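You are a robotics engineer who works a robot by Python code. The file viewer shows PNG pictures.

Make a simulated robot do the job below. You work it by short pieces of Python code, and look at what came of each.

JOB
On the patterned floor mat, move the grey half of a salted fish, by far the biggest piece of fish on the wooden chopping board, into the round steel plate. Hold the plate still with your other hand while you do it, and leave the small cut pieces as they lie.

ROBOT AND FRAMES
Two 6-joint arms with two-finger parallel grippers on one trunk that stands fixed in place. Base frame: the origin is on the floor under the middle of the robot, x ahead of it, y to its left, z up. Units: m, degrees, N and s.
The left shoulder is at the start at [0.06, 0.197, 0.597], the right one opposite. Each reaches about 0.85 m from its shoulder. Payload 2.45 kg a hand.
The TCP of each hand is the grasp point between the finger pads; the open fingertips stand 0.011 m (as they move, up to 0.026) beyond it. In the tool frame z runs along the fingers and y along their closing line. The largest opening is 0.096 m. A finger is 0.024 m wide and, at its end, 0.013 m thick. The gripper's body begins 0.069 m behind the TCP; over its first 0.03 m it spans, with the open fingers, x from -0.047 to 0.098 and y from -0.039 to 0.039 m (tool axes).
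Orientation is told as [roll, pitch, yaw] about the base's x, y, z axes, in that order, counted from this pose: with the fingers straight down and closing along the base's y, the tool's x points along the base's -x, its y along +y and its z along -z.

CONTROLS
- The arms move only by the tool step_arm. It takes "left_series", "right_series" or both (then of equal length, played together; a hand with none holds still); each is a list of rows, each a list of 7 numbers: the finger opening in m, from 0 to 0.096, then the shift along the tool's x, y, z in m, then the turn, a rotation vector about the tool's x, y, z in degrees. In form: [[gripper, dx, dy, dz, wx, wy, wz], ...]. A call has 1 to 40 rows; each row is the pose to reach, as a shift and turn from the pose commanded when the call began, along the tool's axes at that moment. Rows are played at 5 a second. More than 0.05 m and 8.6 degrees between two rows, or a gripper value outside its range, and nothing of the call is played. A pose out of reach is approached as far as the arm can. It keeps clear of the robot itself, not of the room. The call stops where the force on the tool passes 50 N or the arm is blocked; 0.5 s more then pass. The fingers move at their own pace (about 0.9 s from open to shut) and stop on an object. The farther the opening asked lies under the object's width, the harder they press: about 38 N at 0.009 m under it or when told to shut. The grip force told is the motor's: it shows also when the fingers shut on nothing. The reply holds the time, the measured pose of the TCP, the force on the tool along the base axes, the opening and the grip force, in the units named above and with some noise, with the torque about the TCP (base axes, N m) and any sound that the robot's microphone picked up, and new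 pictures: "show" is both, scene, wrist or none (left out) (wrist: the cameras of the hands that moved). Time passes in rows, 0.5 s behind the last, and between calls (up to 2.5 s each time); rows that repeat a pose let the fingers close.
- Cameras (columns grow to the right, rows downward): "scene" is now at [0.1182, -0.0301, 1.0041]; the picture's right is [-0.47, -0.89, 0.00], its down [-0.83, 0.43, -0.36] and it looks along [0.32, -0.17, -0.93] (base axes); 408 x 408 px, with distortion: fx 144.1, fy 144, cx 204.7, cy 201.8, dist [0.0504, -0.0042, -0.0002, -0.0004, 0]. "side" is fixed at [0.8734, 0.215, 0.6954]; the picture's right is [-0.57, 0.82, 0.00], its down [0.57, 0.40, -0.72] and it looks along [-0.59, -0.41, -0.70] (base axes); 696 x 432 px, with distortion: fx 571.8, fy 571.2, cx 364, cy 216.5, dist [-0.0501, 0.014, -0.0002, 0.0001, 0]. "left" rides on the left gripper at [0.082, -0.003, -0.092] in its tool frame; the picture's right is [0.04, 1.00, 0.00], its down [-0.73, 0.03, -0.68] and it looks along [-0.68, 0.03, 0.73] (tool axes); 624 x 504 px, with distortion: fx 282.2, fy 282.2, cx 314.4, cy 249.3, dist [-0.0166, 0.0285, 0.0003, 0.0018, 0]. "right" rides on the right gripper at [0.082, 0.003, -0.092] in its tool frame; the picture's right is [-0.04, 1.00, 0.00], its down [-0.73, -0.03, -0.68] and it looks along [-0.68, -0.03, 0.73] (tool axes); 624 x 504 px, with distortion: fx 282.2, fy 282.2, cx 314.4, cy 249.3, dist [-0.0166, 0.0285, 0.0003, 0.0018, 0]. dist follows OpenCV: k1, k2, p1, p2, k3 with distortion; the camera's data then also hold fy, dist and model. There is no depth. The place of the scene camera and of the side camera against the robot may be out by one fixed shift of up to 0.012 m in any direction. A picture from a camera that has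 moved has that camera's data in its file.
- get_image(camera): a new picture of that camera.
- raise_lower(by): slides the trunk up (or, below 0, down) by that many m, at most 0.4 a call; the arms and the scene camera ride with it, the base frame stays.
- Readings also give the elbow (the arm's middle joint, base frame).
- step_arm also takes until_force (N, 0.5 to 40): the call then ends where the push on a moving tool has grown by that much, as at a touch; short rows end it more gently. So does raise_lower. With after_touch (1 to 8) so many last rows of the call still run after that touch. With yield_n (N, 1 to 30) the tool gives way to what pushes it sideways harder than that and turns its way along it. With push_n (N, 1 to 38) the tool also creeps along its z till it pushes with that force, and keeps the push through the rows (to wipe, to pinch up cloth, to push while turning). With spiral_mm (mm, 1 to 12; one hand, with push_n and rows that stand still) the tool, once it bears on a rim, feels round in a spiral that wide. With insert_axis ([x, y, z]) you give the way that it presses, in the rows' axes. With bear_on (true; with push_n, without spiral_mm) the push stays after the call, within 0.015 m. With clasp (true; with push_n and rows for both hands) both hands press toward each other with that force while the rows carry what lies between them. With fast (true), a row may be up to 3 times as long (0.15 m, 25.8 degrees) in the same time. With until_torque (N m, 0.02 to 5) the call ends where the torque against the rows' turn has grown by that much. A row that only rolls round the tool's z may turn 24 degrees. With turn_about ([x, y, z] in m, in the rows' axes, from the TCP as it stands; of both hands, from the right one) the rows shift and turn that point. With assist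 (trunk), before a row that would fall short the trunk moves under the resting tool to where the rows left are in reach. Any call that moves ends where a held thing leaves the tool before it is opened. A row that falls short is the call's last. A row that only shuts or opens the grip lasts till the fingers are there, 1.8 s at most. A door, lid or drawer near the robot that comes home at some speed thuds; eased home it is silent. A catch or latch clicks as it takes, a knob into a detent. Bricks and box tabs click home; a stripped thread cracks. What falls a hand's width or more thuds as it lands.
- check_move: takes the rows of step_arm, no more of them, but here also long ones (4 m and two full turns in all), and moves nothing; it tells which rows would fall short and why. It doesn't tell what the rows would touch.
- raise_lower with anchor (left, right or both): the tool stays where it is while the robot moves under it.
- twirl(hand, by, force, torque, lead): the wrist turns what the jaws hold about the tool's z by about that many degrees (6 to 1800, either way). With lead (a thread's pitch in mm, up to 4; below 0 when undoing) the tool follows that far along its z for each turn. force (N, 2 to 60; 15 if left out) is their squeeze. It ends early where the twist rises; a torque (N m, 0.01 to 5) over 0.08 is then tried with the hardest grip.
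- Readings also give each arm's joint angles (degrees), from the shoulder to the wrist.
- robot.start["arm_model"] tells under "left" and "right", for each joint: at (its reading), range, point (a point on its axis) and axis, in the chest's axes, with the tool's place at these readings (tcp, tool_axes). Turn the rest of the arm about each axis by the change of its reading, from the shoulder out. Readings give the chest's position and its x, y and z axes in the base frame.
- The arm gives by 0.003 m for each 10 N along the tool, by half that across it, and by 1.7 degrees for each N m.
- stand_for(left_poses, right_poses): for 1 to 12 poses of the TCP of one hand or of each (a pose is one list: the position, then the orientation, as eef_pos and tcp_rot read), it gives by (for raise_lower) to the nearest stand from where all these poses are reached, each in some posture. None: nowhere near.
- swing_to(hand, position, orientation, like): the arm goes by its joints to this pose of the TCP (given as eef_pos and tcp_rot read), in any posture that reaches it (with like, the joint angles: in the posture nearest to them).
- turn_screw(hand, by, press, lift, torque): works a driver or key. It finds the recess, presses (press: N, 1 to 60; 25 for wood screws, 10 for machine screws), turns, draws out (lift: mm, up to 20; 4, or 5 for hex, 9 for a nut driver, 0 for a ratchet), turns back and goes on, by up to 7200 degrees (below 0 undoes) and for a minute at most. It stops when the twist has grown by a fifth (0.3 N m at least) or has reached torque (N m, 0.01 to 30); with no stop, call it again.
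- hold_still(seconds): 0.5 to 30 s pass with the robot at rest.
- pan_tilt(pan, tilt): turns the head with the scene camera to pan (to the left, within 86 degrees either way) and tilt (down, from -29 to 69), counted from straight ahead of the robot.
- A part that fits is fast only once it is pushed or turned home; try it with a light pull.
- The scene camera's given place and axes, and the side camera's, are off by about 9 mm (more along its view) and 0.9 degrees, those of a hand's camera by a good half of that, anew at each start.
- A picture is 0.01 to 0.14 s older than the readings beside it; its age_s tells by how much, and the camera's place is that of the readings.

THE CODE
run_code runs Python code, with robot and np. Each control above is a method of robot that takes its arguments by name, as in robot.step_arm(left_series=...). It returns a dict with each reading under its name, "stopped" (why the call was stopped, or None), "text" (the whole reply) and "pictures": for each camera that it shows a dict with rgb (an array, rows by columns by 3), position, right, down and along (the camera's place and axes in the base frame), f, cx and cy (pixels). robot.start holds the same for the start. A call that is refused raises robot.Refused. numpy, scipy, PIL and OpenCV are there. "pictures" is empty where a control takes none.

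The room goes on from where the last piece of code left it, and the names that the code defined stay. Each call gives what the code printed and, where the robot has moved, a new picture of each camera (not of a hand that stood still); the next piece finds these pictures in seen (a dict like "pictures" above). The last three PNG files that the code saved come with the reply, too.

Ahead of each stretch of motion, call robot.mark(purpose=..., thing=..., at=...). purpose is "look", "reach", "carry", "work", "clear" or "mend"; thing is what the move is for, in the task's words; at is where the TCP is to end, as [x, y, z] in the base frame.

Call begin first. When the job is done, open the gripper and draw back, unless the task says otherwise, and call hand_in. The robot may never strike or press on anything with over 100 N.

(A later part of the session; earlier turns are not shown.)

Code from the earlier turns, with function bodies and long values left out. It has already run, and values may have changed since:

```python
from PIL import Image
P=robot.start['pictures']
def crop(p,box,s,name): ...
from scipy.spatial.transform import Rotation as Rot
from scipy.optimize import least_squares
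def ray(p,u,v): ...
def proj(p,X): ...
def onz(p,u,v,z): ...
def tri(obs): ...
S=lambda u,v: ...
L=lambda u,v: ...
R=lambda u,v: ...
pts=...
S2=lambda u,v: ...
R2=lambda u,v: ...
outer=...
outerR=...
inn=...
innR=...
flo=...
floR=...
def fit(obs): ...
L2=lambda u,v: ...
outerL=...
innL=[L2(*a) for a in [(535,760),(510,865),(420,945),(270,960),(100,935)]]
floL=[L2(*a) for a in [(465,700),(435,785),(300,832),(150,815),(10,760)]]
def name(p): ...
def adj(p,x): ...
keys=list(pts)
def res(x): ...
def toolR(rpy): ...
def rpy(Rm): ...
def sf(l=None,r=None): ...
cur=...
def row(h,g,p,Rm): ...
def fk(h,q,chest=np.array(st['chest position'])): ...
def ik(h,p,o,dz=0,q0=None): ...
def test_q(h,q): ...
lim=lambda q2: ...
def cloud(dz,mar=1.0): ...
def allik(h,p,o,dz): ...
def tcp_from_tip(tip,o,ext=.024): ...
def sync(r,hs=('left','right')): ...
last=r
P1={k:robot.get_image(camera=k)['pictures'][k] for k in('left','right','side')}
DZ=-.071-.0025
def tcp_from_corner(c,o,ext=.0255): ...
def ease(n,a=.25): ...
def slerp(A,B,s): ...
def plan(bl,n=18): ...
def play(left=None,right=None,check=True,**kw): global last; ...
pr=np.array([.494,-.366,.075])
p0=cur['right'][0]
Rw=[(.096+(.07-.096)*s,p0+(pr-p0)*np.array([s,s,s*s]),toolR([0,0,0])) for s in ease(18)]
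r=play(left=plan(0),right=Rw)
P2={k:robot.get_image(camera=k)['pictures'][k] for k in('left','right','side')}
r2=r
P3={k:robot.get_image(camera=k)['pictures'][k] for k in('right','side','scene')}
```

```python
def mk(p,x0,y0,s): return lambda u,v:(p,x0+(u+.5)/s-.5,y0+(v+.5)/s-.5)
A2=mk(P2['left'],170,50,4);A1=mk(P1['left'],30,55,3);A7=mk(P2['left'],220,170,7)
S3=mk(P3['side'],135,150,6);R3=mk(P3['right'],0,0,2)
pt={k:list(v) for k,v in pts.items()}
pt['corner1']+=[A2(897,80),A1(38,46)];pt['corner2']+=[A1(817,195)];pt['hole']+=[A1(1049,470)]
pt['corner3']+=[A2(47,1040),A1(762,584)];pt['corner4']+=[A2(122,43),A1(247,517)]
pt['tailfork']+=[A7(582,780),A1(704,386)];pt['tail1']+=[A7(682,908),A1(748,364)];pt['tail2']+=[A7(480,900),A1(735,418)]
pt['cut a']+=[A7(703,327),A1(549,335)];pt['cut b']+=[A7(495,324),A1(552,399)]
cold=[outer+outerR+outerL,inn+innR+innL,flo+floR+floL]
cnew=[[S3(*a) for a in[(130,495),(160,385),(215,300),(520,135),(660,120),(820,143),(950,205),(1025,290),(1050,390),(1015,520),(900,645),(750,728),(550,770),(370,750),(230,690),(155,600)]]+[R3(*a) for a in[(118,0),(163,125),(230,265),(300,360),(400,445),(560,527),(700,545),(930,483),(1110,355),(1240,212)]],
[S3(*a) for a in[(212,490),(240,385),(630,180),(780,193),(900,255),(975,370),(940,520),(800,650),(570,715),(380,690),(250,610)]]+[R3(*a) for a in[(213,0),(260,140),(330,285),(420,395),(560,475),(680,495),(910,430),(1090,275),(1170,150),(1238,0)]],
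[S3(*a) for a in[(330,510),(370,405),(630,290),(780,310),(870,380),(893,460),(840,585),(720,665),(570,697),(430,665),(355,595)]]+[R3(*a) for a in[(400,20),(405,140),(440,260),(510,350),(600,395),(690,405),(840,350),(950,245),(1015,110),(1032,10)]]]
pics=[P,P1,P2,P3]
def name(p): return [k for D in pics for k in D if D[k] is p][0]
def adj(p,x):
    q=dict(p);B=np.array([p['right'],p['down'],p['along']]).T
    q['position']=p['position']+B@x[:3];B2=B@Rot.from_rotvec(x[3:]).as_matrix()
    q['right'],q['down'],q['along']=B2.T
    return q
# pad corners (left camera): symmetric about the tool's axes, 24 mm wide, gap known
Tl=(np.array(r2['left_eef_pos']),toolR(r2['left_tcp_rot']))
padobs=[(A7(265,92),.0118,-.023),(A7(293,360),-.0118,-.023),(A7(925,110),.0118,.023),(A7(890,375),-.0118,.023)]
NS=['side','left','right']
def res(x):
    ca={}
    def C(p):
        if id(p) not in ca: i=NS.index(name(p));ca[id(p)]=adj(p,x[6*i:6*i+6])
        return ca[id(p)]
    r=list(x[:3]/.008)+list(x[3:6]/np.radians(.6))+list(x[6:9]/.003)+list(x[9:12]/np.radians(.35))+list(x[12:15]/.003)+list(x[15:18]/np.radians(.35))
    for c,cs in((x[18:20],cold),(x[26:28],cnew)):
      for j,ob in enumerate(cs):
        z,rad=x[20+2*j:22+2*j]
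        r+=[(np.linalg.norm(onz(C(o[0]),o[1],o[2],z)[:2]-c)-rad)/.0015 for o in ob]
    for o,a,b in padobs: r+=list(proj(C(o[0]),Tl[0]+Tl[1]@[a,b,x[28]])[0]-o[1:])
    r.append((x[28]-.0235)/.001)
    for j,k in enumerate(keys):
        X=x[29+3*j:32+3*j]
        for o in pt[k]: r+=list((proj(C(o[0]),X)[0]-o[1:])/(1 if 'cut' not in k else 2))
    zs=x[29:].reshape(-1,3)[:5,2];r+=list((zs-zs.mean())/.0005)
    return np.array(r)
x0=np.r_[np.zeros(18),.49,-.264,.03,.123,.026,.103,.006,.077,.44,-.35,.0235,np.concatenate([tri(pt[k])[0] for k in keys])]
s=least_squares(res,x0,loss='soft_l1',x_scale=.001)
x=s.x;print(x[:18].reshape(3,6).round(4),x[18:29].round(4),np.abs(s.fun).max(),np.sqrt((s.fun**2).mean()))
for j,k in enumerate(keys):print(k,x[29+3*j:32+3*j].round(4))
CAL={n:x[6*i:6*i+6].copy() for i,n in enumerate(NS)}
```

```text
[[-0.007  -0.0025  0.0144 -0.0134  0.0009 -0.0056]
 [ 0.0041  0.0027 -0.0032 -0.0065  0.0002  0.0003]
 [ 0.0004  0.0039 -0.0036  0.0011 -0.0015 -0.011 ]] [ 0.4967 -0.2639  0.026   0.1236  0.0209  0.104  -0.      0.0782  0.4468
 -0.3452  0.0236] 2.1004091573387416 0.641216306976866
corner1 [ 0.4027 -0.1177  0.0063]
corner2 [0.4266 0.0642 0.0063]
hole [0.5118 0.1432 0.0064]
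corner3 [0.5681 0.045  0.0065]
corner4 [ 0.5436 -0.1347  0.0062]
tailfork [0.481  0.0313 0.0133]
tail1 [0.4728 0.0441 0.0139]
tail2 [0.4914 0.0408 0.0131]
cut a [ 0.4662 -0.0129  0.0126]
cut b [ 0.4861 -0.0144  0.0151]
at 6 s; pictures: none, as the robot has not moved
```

```python
c_old=x[18:20].copy();c_new=x[26:28].copy();dv=c_old-c_new;print(np.linalg.norm(dv));u=dv/np.linalg.norm(dv)
c_goal=c_new+u*.047;print(c_goal,u)
yawR=float(-np.degrees(np.arctan2(u[0],u[1])));oR=[0,0,yawR]
gR=c_new-u*.1;gR2=c_goal-u*.1
print(yawR,gR,robot.check_move(right_series=[row('right',.062,[*gR,.06],toolR(oR)),row('right',.062,[*gR,.02],toolR(oR)),row('right',.045,[*gR2,.024],toolR(oR))])['text'])
print(ik('right',np.r_[gR,.025],oR,DZ,last['right_joint angles'])[0],ik('right',np.r_[gR2,.025],oR,DZ,last['right_joint angles'])[0])
og=[0,55,84]
base=[row('left',.04,tcp_from_corner([.4788,.011,.007],og),toolR(og)),row('left',.02,tcp_from_corner([.476,0,.06],og),toolR(og))]
ys=[-.23,-.233,-.236,-.239,-.242,-.245,-.248,-.251,-.254]
for x_,o in((.47,[0,47,90]),(.47,[0,47,96]),(.465,[0,49,92]),(.465,[0,49,97]),(.46,[0,51,96]),(.46,[0,51,100])):
    rows=base+[row('left',.02,tcp_from_corner([x_,-.21,.05],o),toolR(o))]+[row('left',.02,tcp_from_corner([x_,y,.007],o),toolR(o)) for y in ys]
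    rr=[row('right',.045,[*gR2,.025],toolR(oR))]*len(rows)
    print(x_,o,robot.check_move(left_series=rows,right_series=rr)['text'][:120])
print([ (i+4,y) for i,y in enumerate(ys)])
```

```text
0.0954211273647832
[ 0.47141781 -0.30514974] [0.52273202 0.85249706]
-31.515689129496838 [ 0.3945762  -0.43046681] every row is in reach
[  43.2   71.     0.    89.1  111.5  -15.6 -125.8] [  37.6   72.7   -0.    89.2  109.   -16.7 -117.6]
0.47 [0, 47, 90] left hand would fall short: row 8, 9, 10, 11, 12 (row 8: the arm would meet the robot's body; short by 0.005 m and 0.0 d
0.47 [0, 47, 96] left hand would fall short: row 7, 8, 9, 10, 11, 12 (row 7: the arm would meet the robot's body; short by 0.004 m and 0.
0.465 [0, 49, 92] left hand would fall short: row 9, 10, 11, 12 (row 9: the arm would meet the robot's body; short by 0.003 m and 0.0 degr
0.465 [0, 49, 97] left hand would fall short: row 8, 9, 10, 11, 12 (row 8: the arm would meet the robot's body; short by 0.003 m and 0.0 d
0.46 [0, 51, 96] left hand would fall short: row 10, 11, 12 (row 10: the arm would meet the robot's body; short by 0.004 m and 0.0 degree
0.46 [0, 51, 100] left hand would fall short: row 9, 10, 11, 12 (row 9: the arm would meet the robot's body; short by 0.005 m and 0.0 degr
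[(4, -0.23), (5, -0.233), (6, -0.236), (7, -0.239), (8, -0.242), (9, -0.245), (10, -0.248), (11, -0.251), (12, -0.254)]
at 6 s; pictures: scene, side
```

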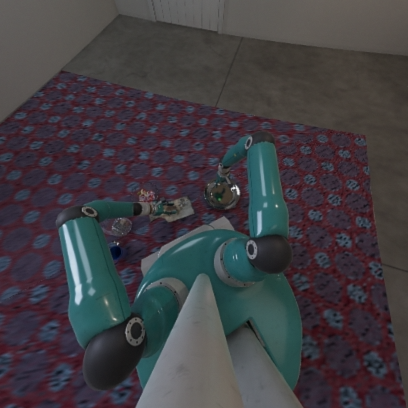

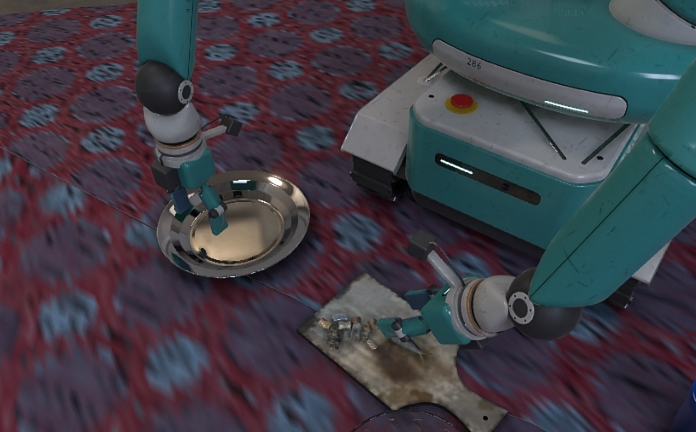

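```python
p0=cur['right'][0];pr=np.r_[gR,.06]
Rw=[(.07+(.062-.07)*min(1,round(s*2)/2),p0+(pr-p0)*np.array([s,s,s**3]),toolR([0,0,yawR*s])) for s in ease(9)]
robot.mark(purpose='reach',thing='rim of the round steel plate',at=[float(gR[0]),float(gR[1]),.025])
r=play(right=Rw)
P4={k:robot.get_image(camera=k)['pictures'][k] for k in('right','side')}
from PIL import ImageDraw
prof=[(x[20],x[21]),(x[22],x[23]),(x[24],x[25])]
def overlay(p,n,c,box,s,fn,extra=()):
    q=adj(p,CAL[n]);im=Image.fromarray(p['rgb']).crop(box);im=im.resize((im.width*s,im.height*s),Image.BICUBIC);d=ImageDraw.Draw(im)
    a=np.radians(np.arange(0,360,6))
    X=[np.c_[c[0]+rad*np.cos(a),c[1]+rad*np.sin(a),a*0+z] for z,rad in prof]+([np.array(extra)] if len(extra) else [])
    for uv in proj(q,np.vstack(X)):
        U,V=(uv-box[:2]+.5)*s-.5;d.ellipse([U-1.5,V-1.5,U+1.5,V+1.5],fill=(0,255,0))
    im.save(fn)
overlay(P4['right'],'right',c_new,(100,0,624,360),2,'a.png')
overlay(P4['side'],'side',c_new,(135,130,335,300),5,'b.png')
```

```text
stopped None t 8.2
left_eef_pos: [0.4775, 0.0044, 0.0832]
left_tcp_rot: [-0.2, 45.1, 83.8]
left_contact_force: [0.3, 0.5, -1.1]
left_torque: [0.0, 0.01, 0.04]
left_grip_width: 0.046
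left_gripper_force: 0.0
left_joint angles: [8.4, 85.8, 0.0, 80.5, 49.7, 31.9, 29.5]
right_eef_pos: [0.3927, -0.4301, 0.0608]
right_tcp_rot: [0.0, 0.1, -31.5]
right_contact_force: [0.1, 0.2, 0.1]
right_torque: [-0.02, 0.02, 0.0]
right_grip_width: 0.0618
right_gripper_force: 0.0
right_joint angles: [42.2, 65.1, 0.0, 94.8, 113.3, -15.9, -126.5]
right joints allow a turn about the tool's z of: [300.0, -50.0]
trunk travel left (down, up): [-0.001, 0.589]
chest position: [0.0003, 0.0005, 0.5242]
at 8 s; pictures: scene, right, side, a.png, b.png
```

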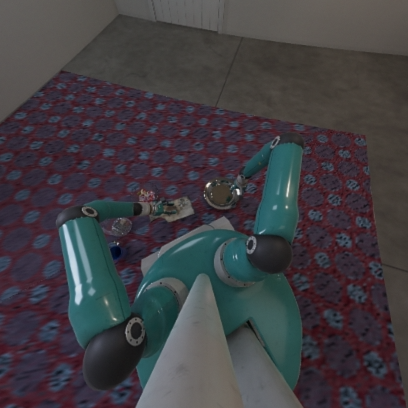

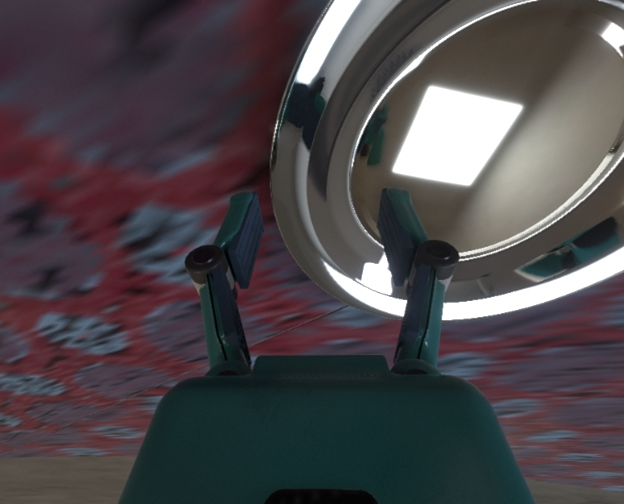

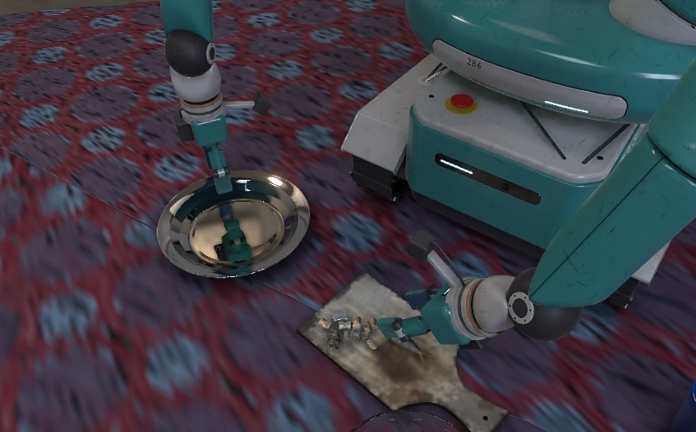

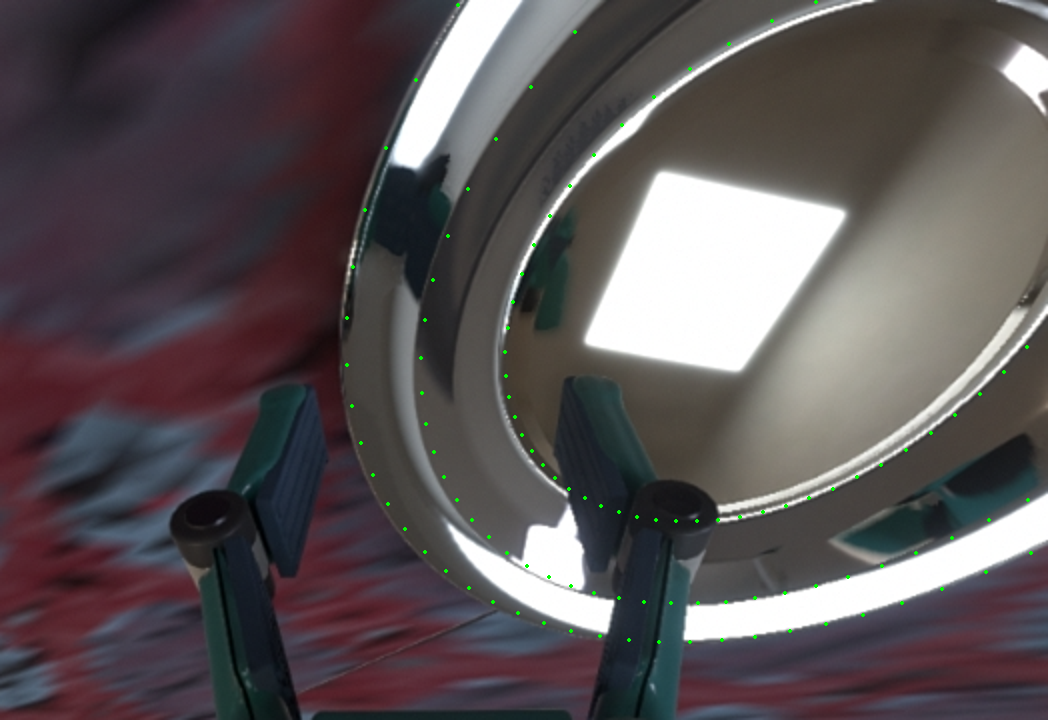

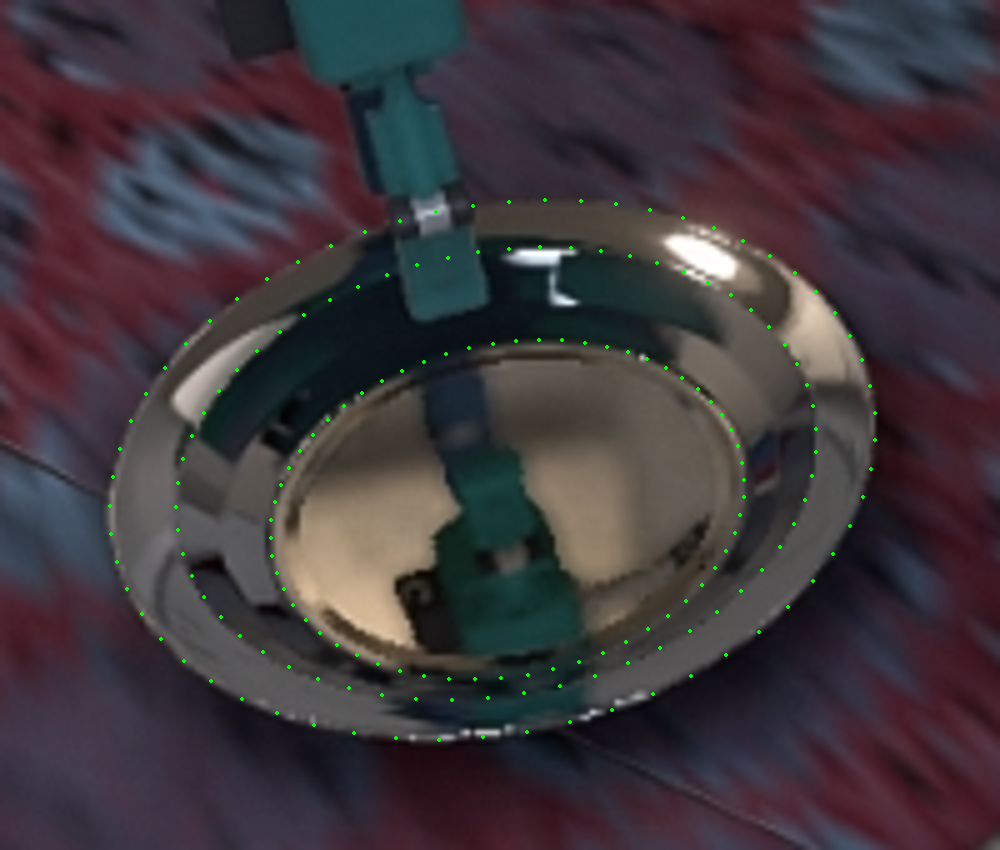

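```python
Rw=[(.062,np.r_[gR,z],toolR(oR)) for z in [.055,.05,.045,.04,.035,.031,.028,.026,.024,.022,.020,.018]]
r=play(right=Rw,until_force=3)
P5={k:robot.get_image(camera=k)['pictures'][k] for k in('right','side')}
overlay(P5['right'],'right',c_new,(100,0,624,360),2,'a.png')
overlay(P5['side'],'side',c_new,(135,130,335,300),5,'b.png')
```

```text
stopped stopped in row 11 (right hand): the force on the tool changed by as much as was asked; the commanded pose now lies on the row's line, as far along as the tool got t 10.9
left_eef_pos: [0.4775, 0.0044, 0.0831]
left_tcp_rot: [-0.2, 45.1, 83.8]
left_contact_force: [0.2, 0.3, 0.6]
left_torque: [-0.04, 0.02, -0.02]
left_grip_width: 0.046
left_gripper_force: 0.0
left_joint angles: [8.4, 85.8, 0.0, 80.5, 49.7, 31.9, 29.5]
right_eef_pos: [0.3938, -0.4312, 0.0255]
right_tcp_rot: [0.0, 0.1, -31.5]
right_contact_force: [0.3, 0.0, 0.9]
right_torque: [0.03, 0.01, 0.07]
right_grip_width: 0.0618
right_gripper_force: 0.3
right_joint angles: [43.4, 71.0, 0.0, 89.0, 112.4, -15.5, -126.8]
right joints allow a turn about the tool's z of: [300.0, -50.0]
trunk travel left (down, up): [-0.001, 0.589]
chest position: [0.0003, 0.0005, 0.5242]
stopped in row 11 (right hand): the force on the tool changed by as much as was asked; the commanded pose now lies on the row's line, as far along as the tool got
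at 11 s; pictures: scene, right, side, a.png, b.png
```

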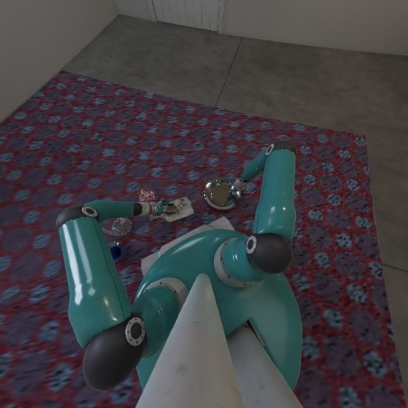

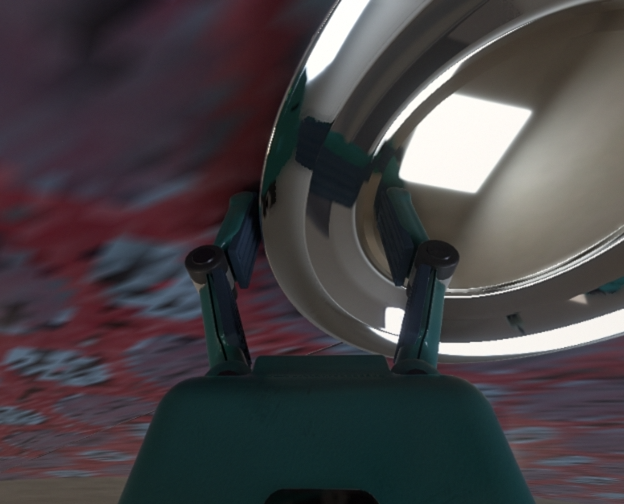

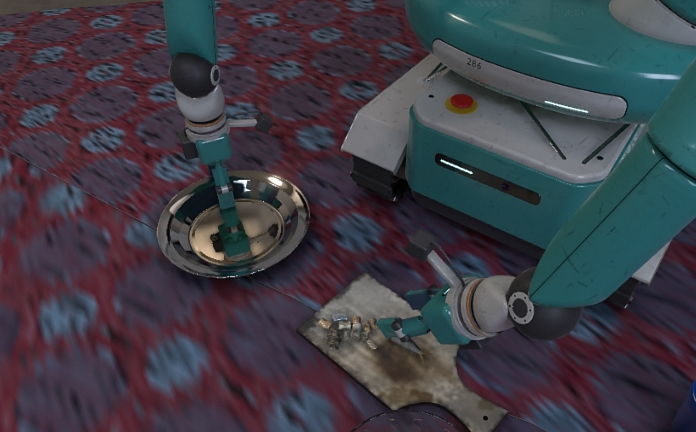

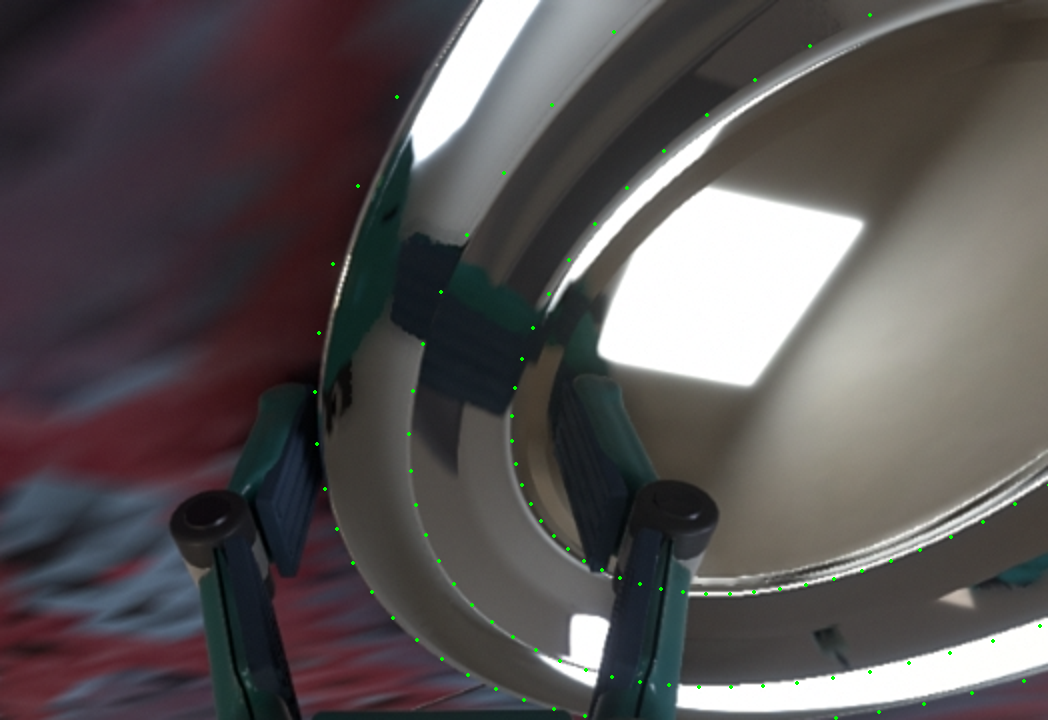

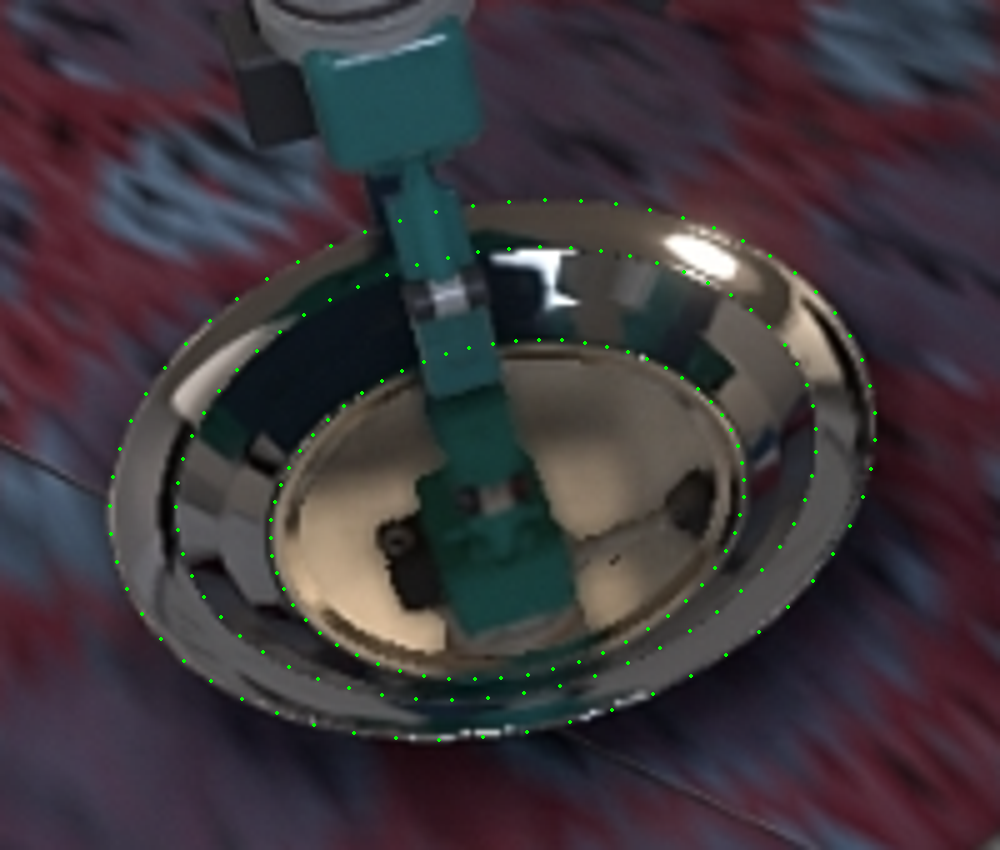

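```python
p0,Rr=cur['right'];u3=np.r_[u,0]
Rw=[(g,p0+u3*a+[0,0,z],Rr) for g,a,z in[(.056,.001,.002),(.050,.0015,.003),(.046,.0015,.0035),(.042,.0015,.0035)]]
robot.mark(purpose='reach',thing='rim of the round steel plate',at=list(map(float,Rw[-1][1])))
r=play(right=Rw)
P5={k:robot.get_image(camera=k)['pictures'][k] for k in('right','side')}
overlay(P5['right'],'right',c_new,(100,0,624,400),2,'a.png')
overlay(P5['side'],'side',c_new,(135,130,335,300),5,'b.png')
```

```text
stopped None t 12.2
left_eef_pos: [0.4775, 0.0044, 0.0832]
left_tcp_rot: [-0.2, 45.1, 83.8]
left_contact_force: [-0.1, 0.3, 0.0]
left_torque: [0.02, -0.01, 0.02]
left_grip_width: 0.046
left_gripper_force: 0.1
left_joint angles: [8.4, 85.8, 0.0, 80.5, 49.7, 31.9, 29.5]
right_eef_pos: [0.3939, -0.4301, 0.0286]
right_tcp_rot: [0.5, 0.2, -31.6]
right_contact_force: [-1.2, -0.8, 0.8]
right_torque: [0.27, -0.19, -0.04]
right_grip_width: 0.0443
right_gripper_force: 7.3
right_joint angles: [43.3, 70.4, 0.0, 89.6, 113.4, -15.3, -127.7]
right joints allow a turn about the tool's z of: [300.0, -50.0]
trunk travel left (down, up): [-0.001, 0.589]
chest position: [0.0003, 0.0005, 0.5242]
at 12 s; pictures: scene, right, side, a.png, b.png
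```

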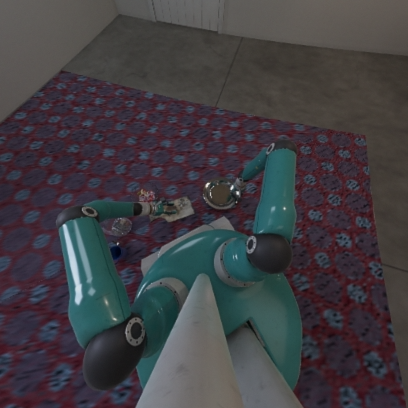

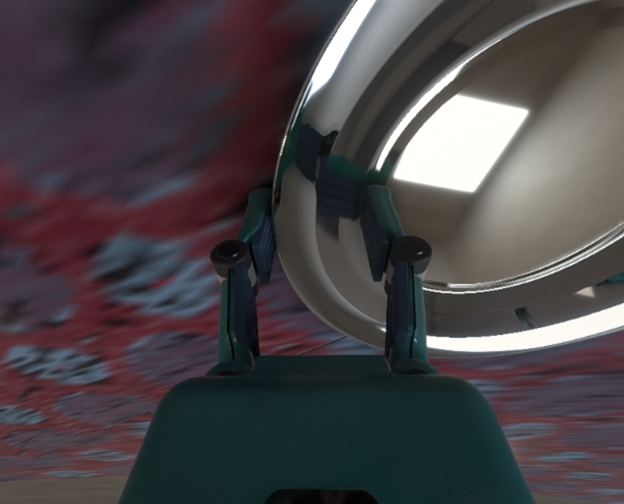

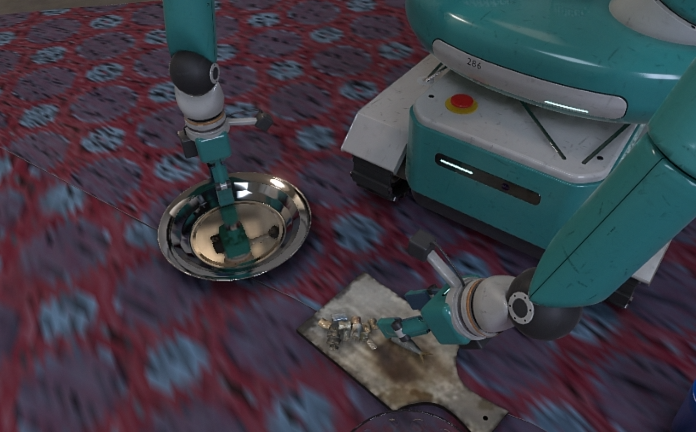

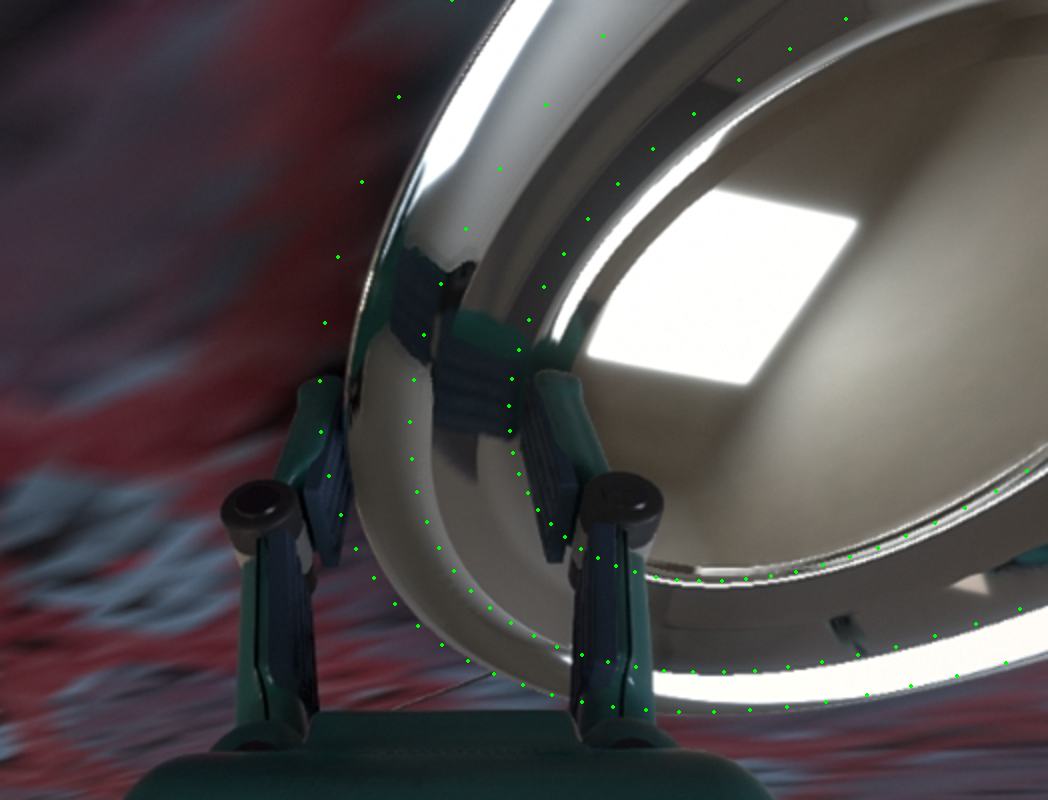

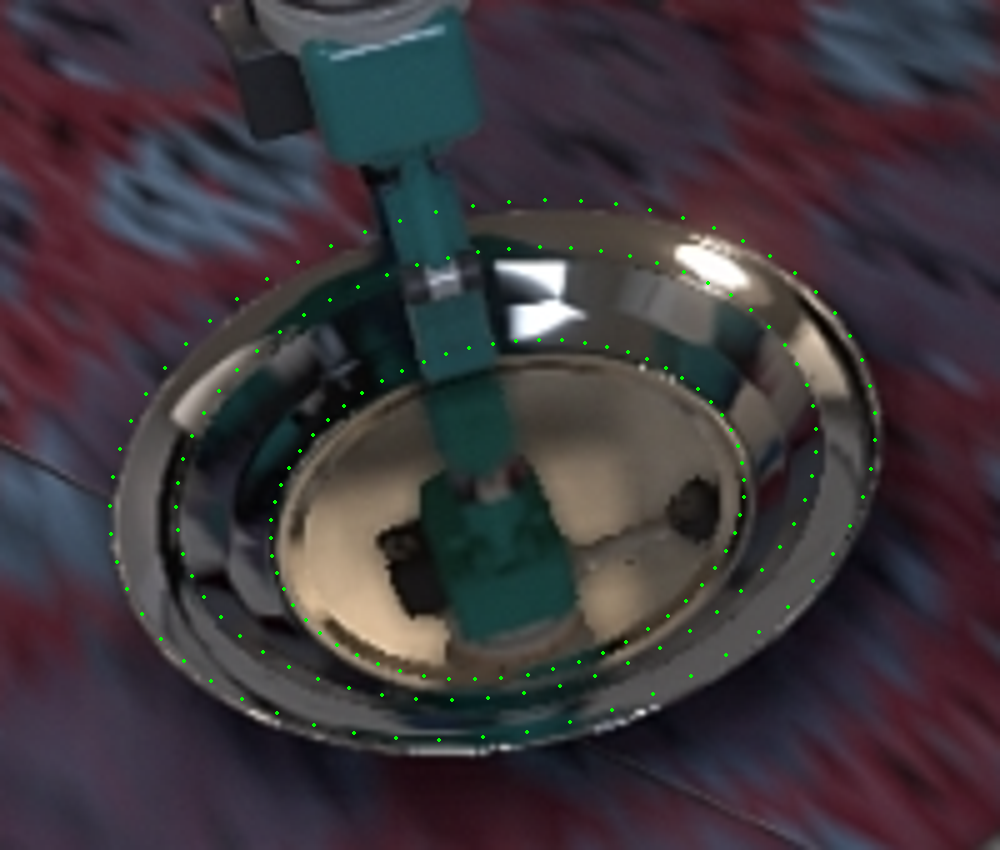

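```python
from scipy.ndimage import map_coordinates,gaussian_filter
def fitplate(p,c0,w=.008):
    q=adj(p,CAL['side']);im=p['rgb'].astype(float)
    lab=np.log(im+10);ch=[lab[...,1],2*(lab[...,0]-lab[...,1]),2*(lab[...,2]-lab[...,1])]
    G=np.sqrt(sum(gaussian_filter(c,.8,order=o)**2 for c in ch for o in((0,1),(1,0))));G=np.sqrt(G)
    a=np.radians(np.arange(0,360,1.5))
    def sc(c):
        t=0
        for (z,rad),wt in zip(prof,(1,.3,0)):
            uv=proj(q,np.c_[c[0]+rad*np.cos(a),c[1]+rad*np.sin(a),a*0+z]);t+=wt*map_coordinates(G,[uv[:,1],uv[:,0]],order=1).mean()
        return t
    g=np.arange(-w,w+1e-9,.0005)
    return max((np.array(c0)+[i,j] for i in g for j in g),key=sc)
f_old=fitplate(P['side'],c_old);f_new=fitplate(P4['side'],c_new);f_now=fitplate(P5['side'],c_new+u*.005)
print(f_old,f_new,f_now,np.linalg.norm(f_old-f_new),np.linalg.norm(f_now-f_new))
```

```text
[ 0.49722908 -0.26387087] [ 0.4473494 -0.3452171] [ 0.45046306 -0.33995462] 0.0954211273647832 0.00611462432917173
at 12 s; pictures: none, as the robot has not moved
```

```python
p0,Rr=cur['right'];pe=p0+u3*.0412
Rw=[(.042,p0+(pe-p0)*s,Rr) for s in ease(7)]
robot.mark(purpose='mend',thing='round steel plate, shifted out of the left hand\'s reach',at=list(map(float,pe)))
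r=play(right=Rw)
P6={k:robot.get_image(camera=k)['pictures'][k] for k in('right','side','left')}
f_now=fitplate(P6['side'],c_goal);print(f_now,np.linalg.norm(f_now-f_new),np.linalg.norm(f_now-f_old))
overlay(P6['side'],'side',f_now,(135,130,345,320),5,'b.png')
```

```text
stopped None t 13.9
left_eef_pos: [0.4775, 0.0044, 0.0831]
left_tcp_rot: [-0.2, 45.1, 83.8]
left_contact_force: [0.0, -0.2, 0.5]
left_torque: [-0.01, 0.01, -0.01]
left_grip_width: 0.046
left_gripper_force: 0.1
left_joint angles: [8.4, 85.8, 0.0, 80.5, 49.7, 31.9, 29.5]
right_eef_pos: [0.4151, -0.3944, 0.0286]
right_tcp_rot: [0.5, 0.2, -31.6]
right_contact_force: [0.6, -0.2, 0.7]
right_torque: [0.2, -0.14, -0.03]
right_grip_width: 0.0437
right_gripper_force: 5.8
right_joint angles: [38.3, 71.8, 0.0, 90.0, 110.2, -16.2, -119.4]
right joints allow a turn about the tool's z of: [290.0, -50.0]
trunk travel left (down, up): [-0.001, 0.589]
chest position: [0.0003, 0.0005, 0.5242]
[ 0.47141781 -0.30414974] 0.047600591577032066 0.047839409609411285
at 14 s; pictures: scene, right, side, b.png
```

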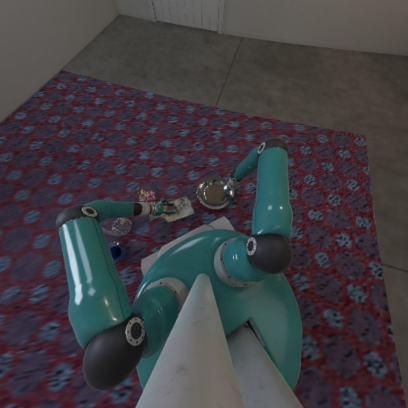

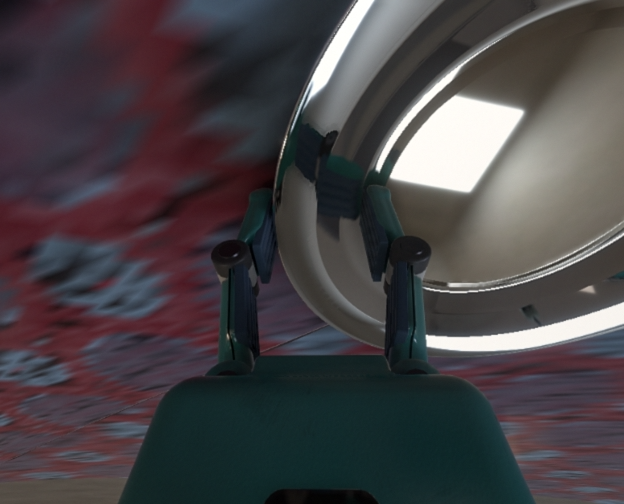

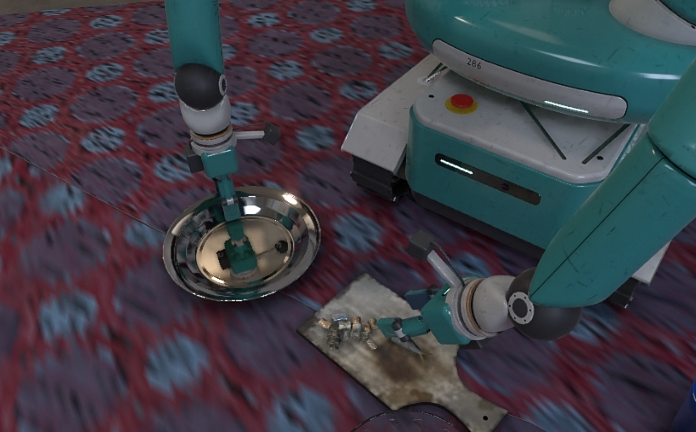

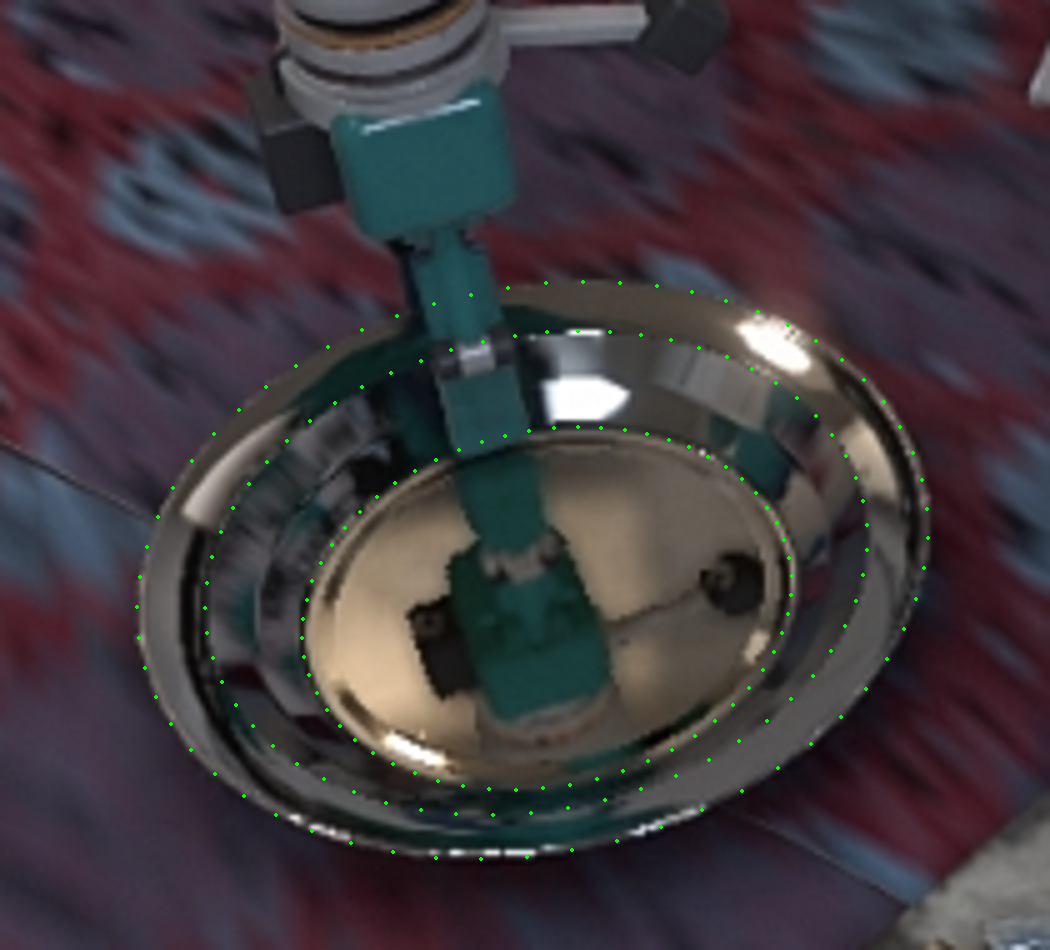

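```python
def corner(p,Rm,ext=.0255): return np.array(p)+Rm[:,2]*ext-Rm[:,0]*.012
c0=corner(*cur['left']);c1=np.array([.4788,.0112,.021])
Lw=[]
for s in ease(7):
    o=[0,45+10*s,84];Lw.append((.036,tcp_from_corner(c0+(c1-c0)*s,o),toolR(o)))
p0,Rr=cur['right']
Rw=[(.039,p0+[0,0,-.0007],Rr)]*7
robot.mark(purpose='reach',thing='grey half of the salted fish',at=list(map(float,tcp_from_corner([.4788,.0112,.008],og))))
r=play(left=Lw,right=Rw)
P7={k:robot.get_image(camera=k)['pictures'][k] for k in('right','side','left')}
f_now=fitplate(P7['side'],c_goal);print(f_now,np.linalg.norm(f_now-f_new),np.linalg.norm(f_now-f_old))
print(corner(r['left_eef_pos'],toolR(r['left_tcp_rot'])))
fishpts=x[29:].reshape(-1,3)[5:]
overlay(P7['left'],'left',f_now,(220,130,400,310),6,'a.png',fishpts)
crop(P7['side'],(300,270,480,400),6,'b.png')
```

```text
stopped None t 15.7
left_eef_pos: [0.4811, 0.0247, 0.0455]
left_tcp_rot: [0.2, 55.0, 83.8]
left_contact_force: [0.4, -0.4, -0.4]
left_torque: [-0.03, 0.05, -0.02]
left_grip_width: 0.0362
left_gripper_force: 0.0
left_joint angles: [16.3, 96.0, 0.0, 64.1, 45.6, 46.7, 28.8]
right_eef_pos: [0.4152, -0.3939, 0.0288]
right_tcp_rot: [0.9, 0.2, -31.7]
right_contact_force: [0.1, -0.9, 3.2]
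right_torque: [0.51, -0.32, -0.04]
right_grip_width: 0.0425
right_gripper_force: 14.8
right_joint angles: [38.4, 71.7, 0.0, 90.1, 110.9, -15.7, -120.2]
left joints allow a turn about the tool's z of: [200.0, -140.0]
right joints allow a turn about the tool's z of: [290.0, -50.0]
trunk travel left (down, up): [-0.001, 0.589]
chest position: [0.0002, 0.0005, 0.5242]
[ 0.47141781 -0.30314974] 0.0484659781904126 0.04700054653417669
[0.47949894 0.0107862  0.02104407]
at 16 s; pictures: scene, left, side, a.png, b.png
```

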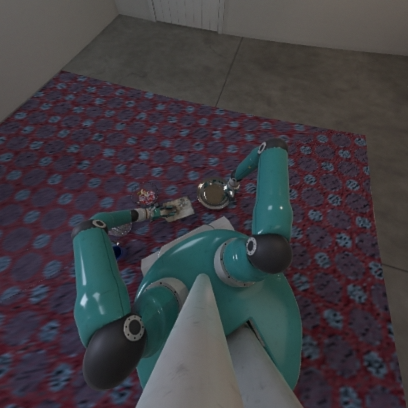

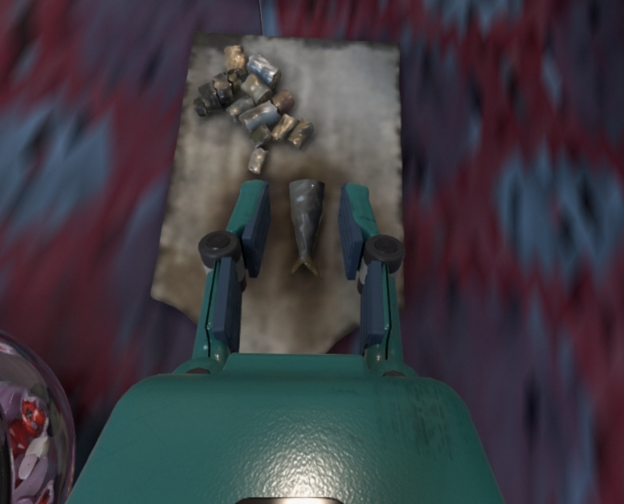

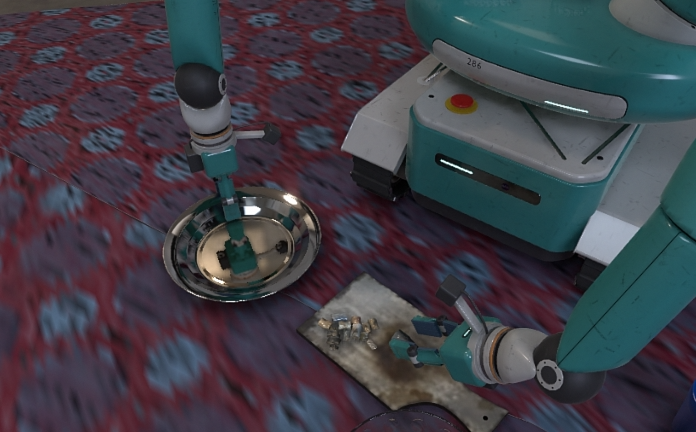

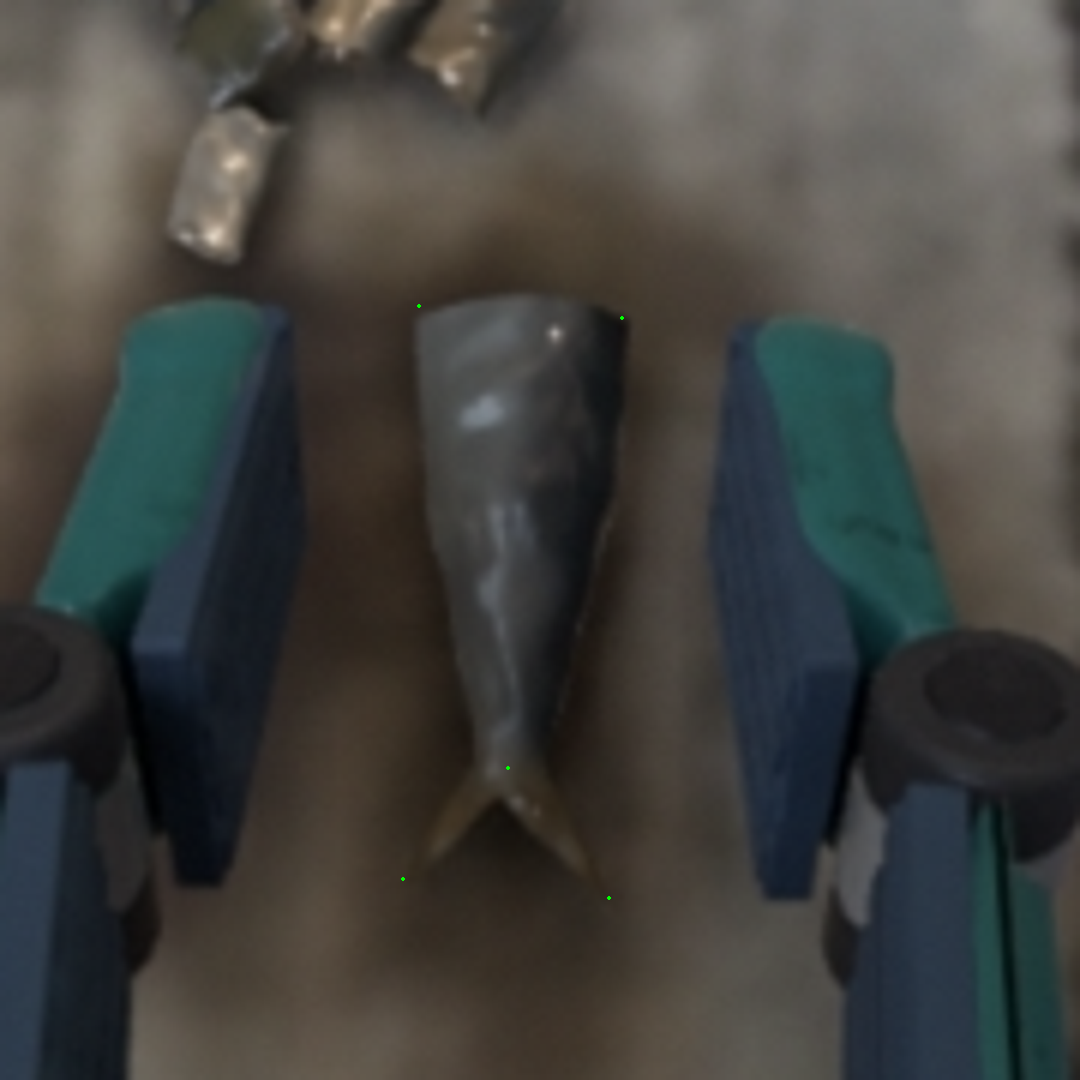

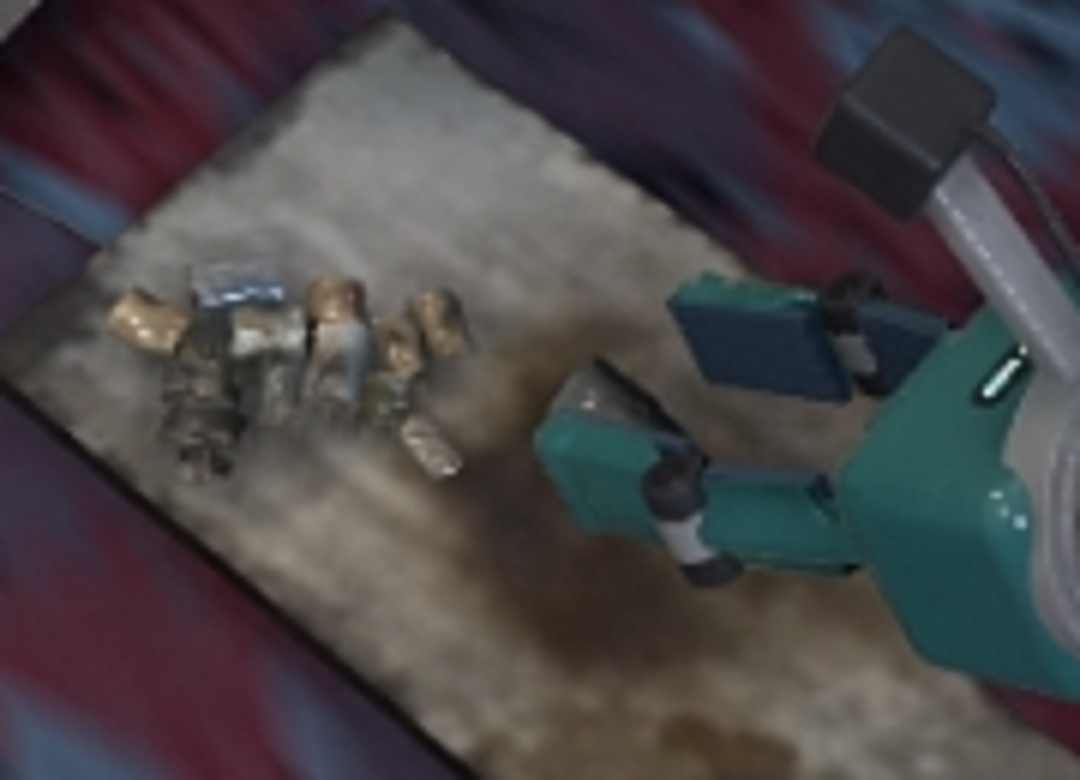

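```python
Lw=[(.036,tcp_from_corner([.4779,.0108,z],og),toolR(og)) for z in [.018,.015,.0125,.0105,.009,.0075,.006,.0045,.003,.0015]]
r=play(left=Lw,until_force=2.5)
print(corner(r['left_eef_pos'],toolR(r['left_tcp_rot'])))
P7={k:robot.get_image(camera=k)['pictures'][k] for k in('side','left')}
overlay(P7['left'],'left',f_now,(220,130,400,310),6,'a.png',fishpts)
crop(P7['side'],(300,270,480,400),6,'b.png')
```

```text
stopped stopped in row 8 (left hand): the force on the tool changed by as much as was asked; the commanded pose now lies on the row's line, as far along as the tool got t 17.7
left_eef_pos: [0.4808, 0.025, 0.0345]
left_tcp_rot: [0.0, 55.0, 83.8]
left_contact_force: [-0.3, -0.4, 2.0]
left_torque: [-0.05, -0.09, 0.01]
left_grip_width: 0.0362
left_gripper_force: 0.0
left_joint angles: [16.8, 98.4, 0.0, 61.0, 44.8, 47.4, 29.3]
right_eef_pos: [0.4157, -0.3926, 0.0291]
right_tcp_rot: [1.6, 0.2, -31.6]
right_contact_force: [-0.9, -1.6, 1.0]
right_torque: [0.39, -0.23, -0.03]
right_grip_width: 0.0416
right_gripper_force: 11.6
right_joint angles: [38.7, 71.5, 0.0, 90.3, 111.7, -15.0, -121.2]
left joints allow a turn about the tool's z of: [200.0, -140.0]
trunk travel left (down, up): [-0.001, 0.589]
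chest position: [0.0002, 0.0005, 0.5242]
stopped in row 8 (left hand): the force on the tool changed by as much as was asked; the commanded pose now lies on the row's line, as far along as the tool got
[0.47928742 0.01107646 0.01004398]
at 18 s; pictures: scene, left, side, a.png, b.png
```

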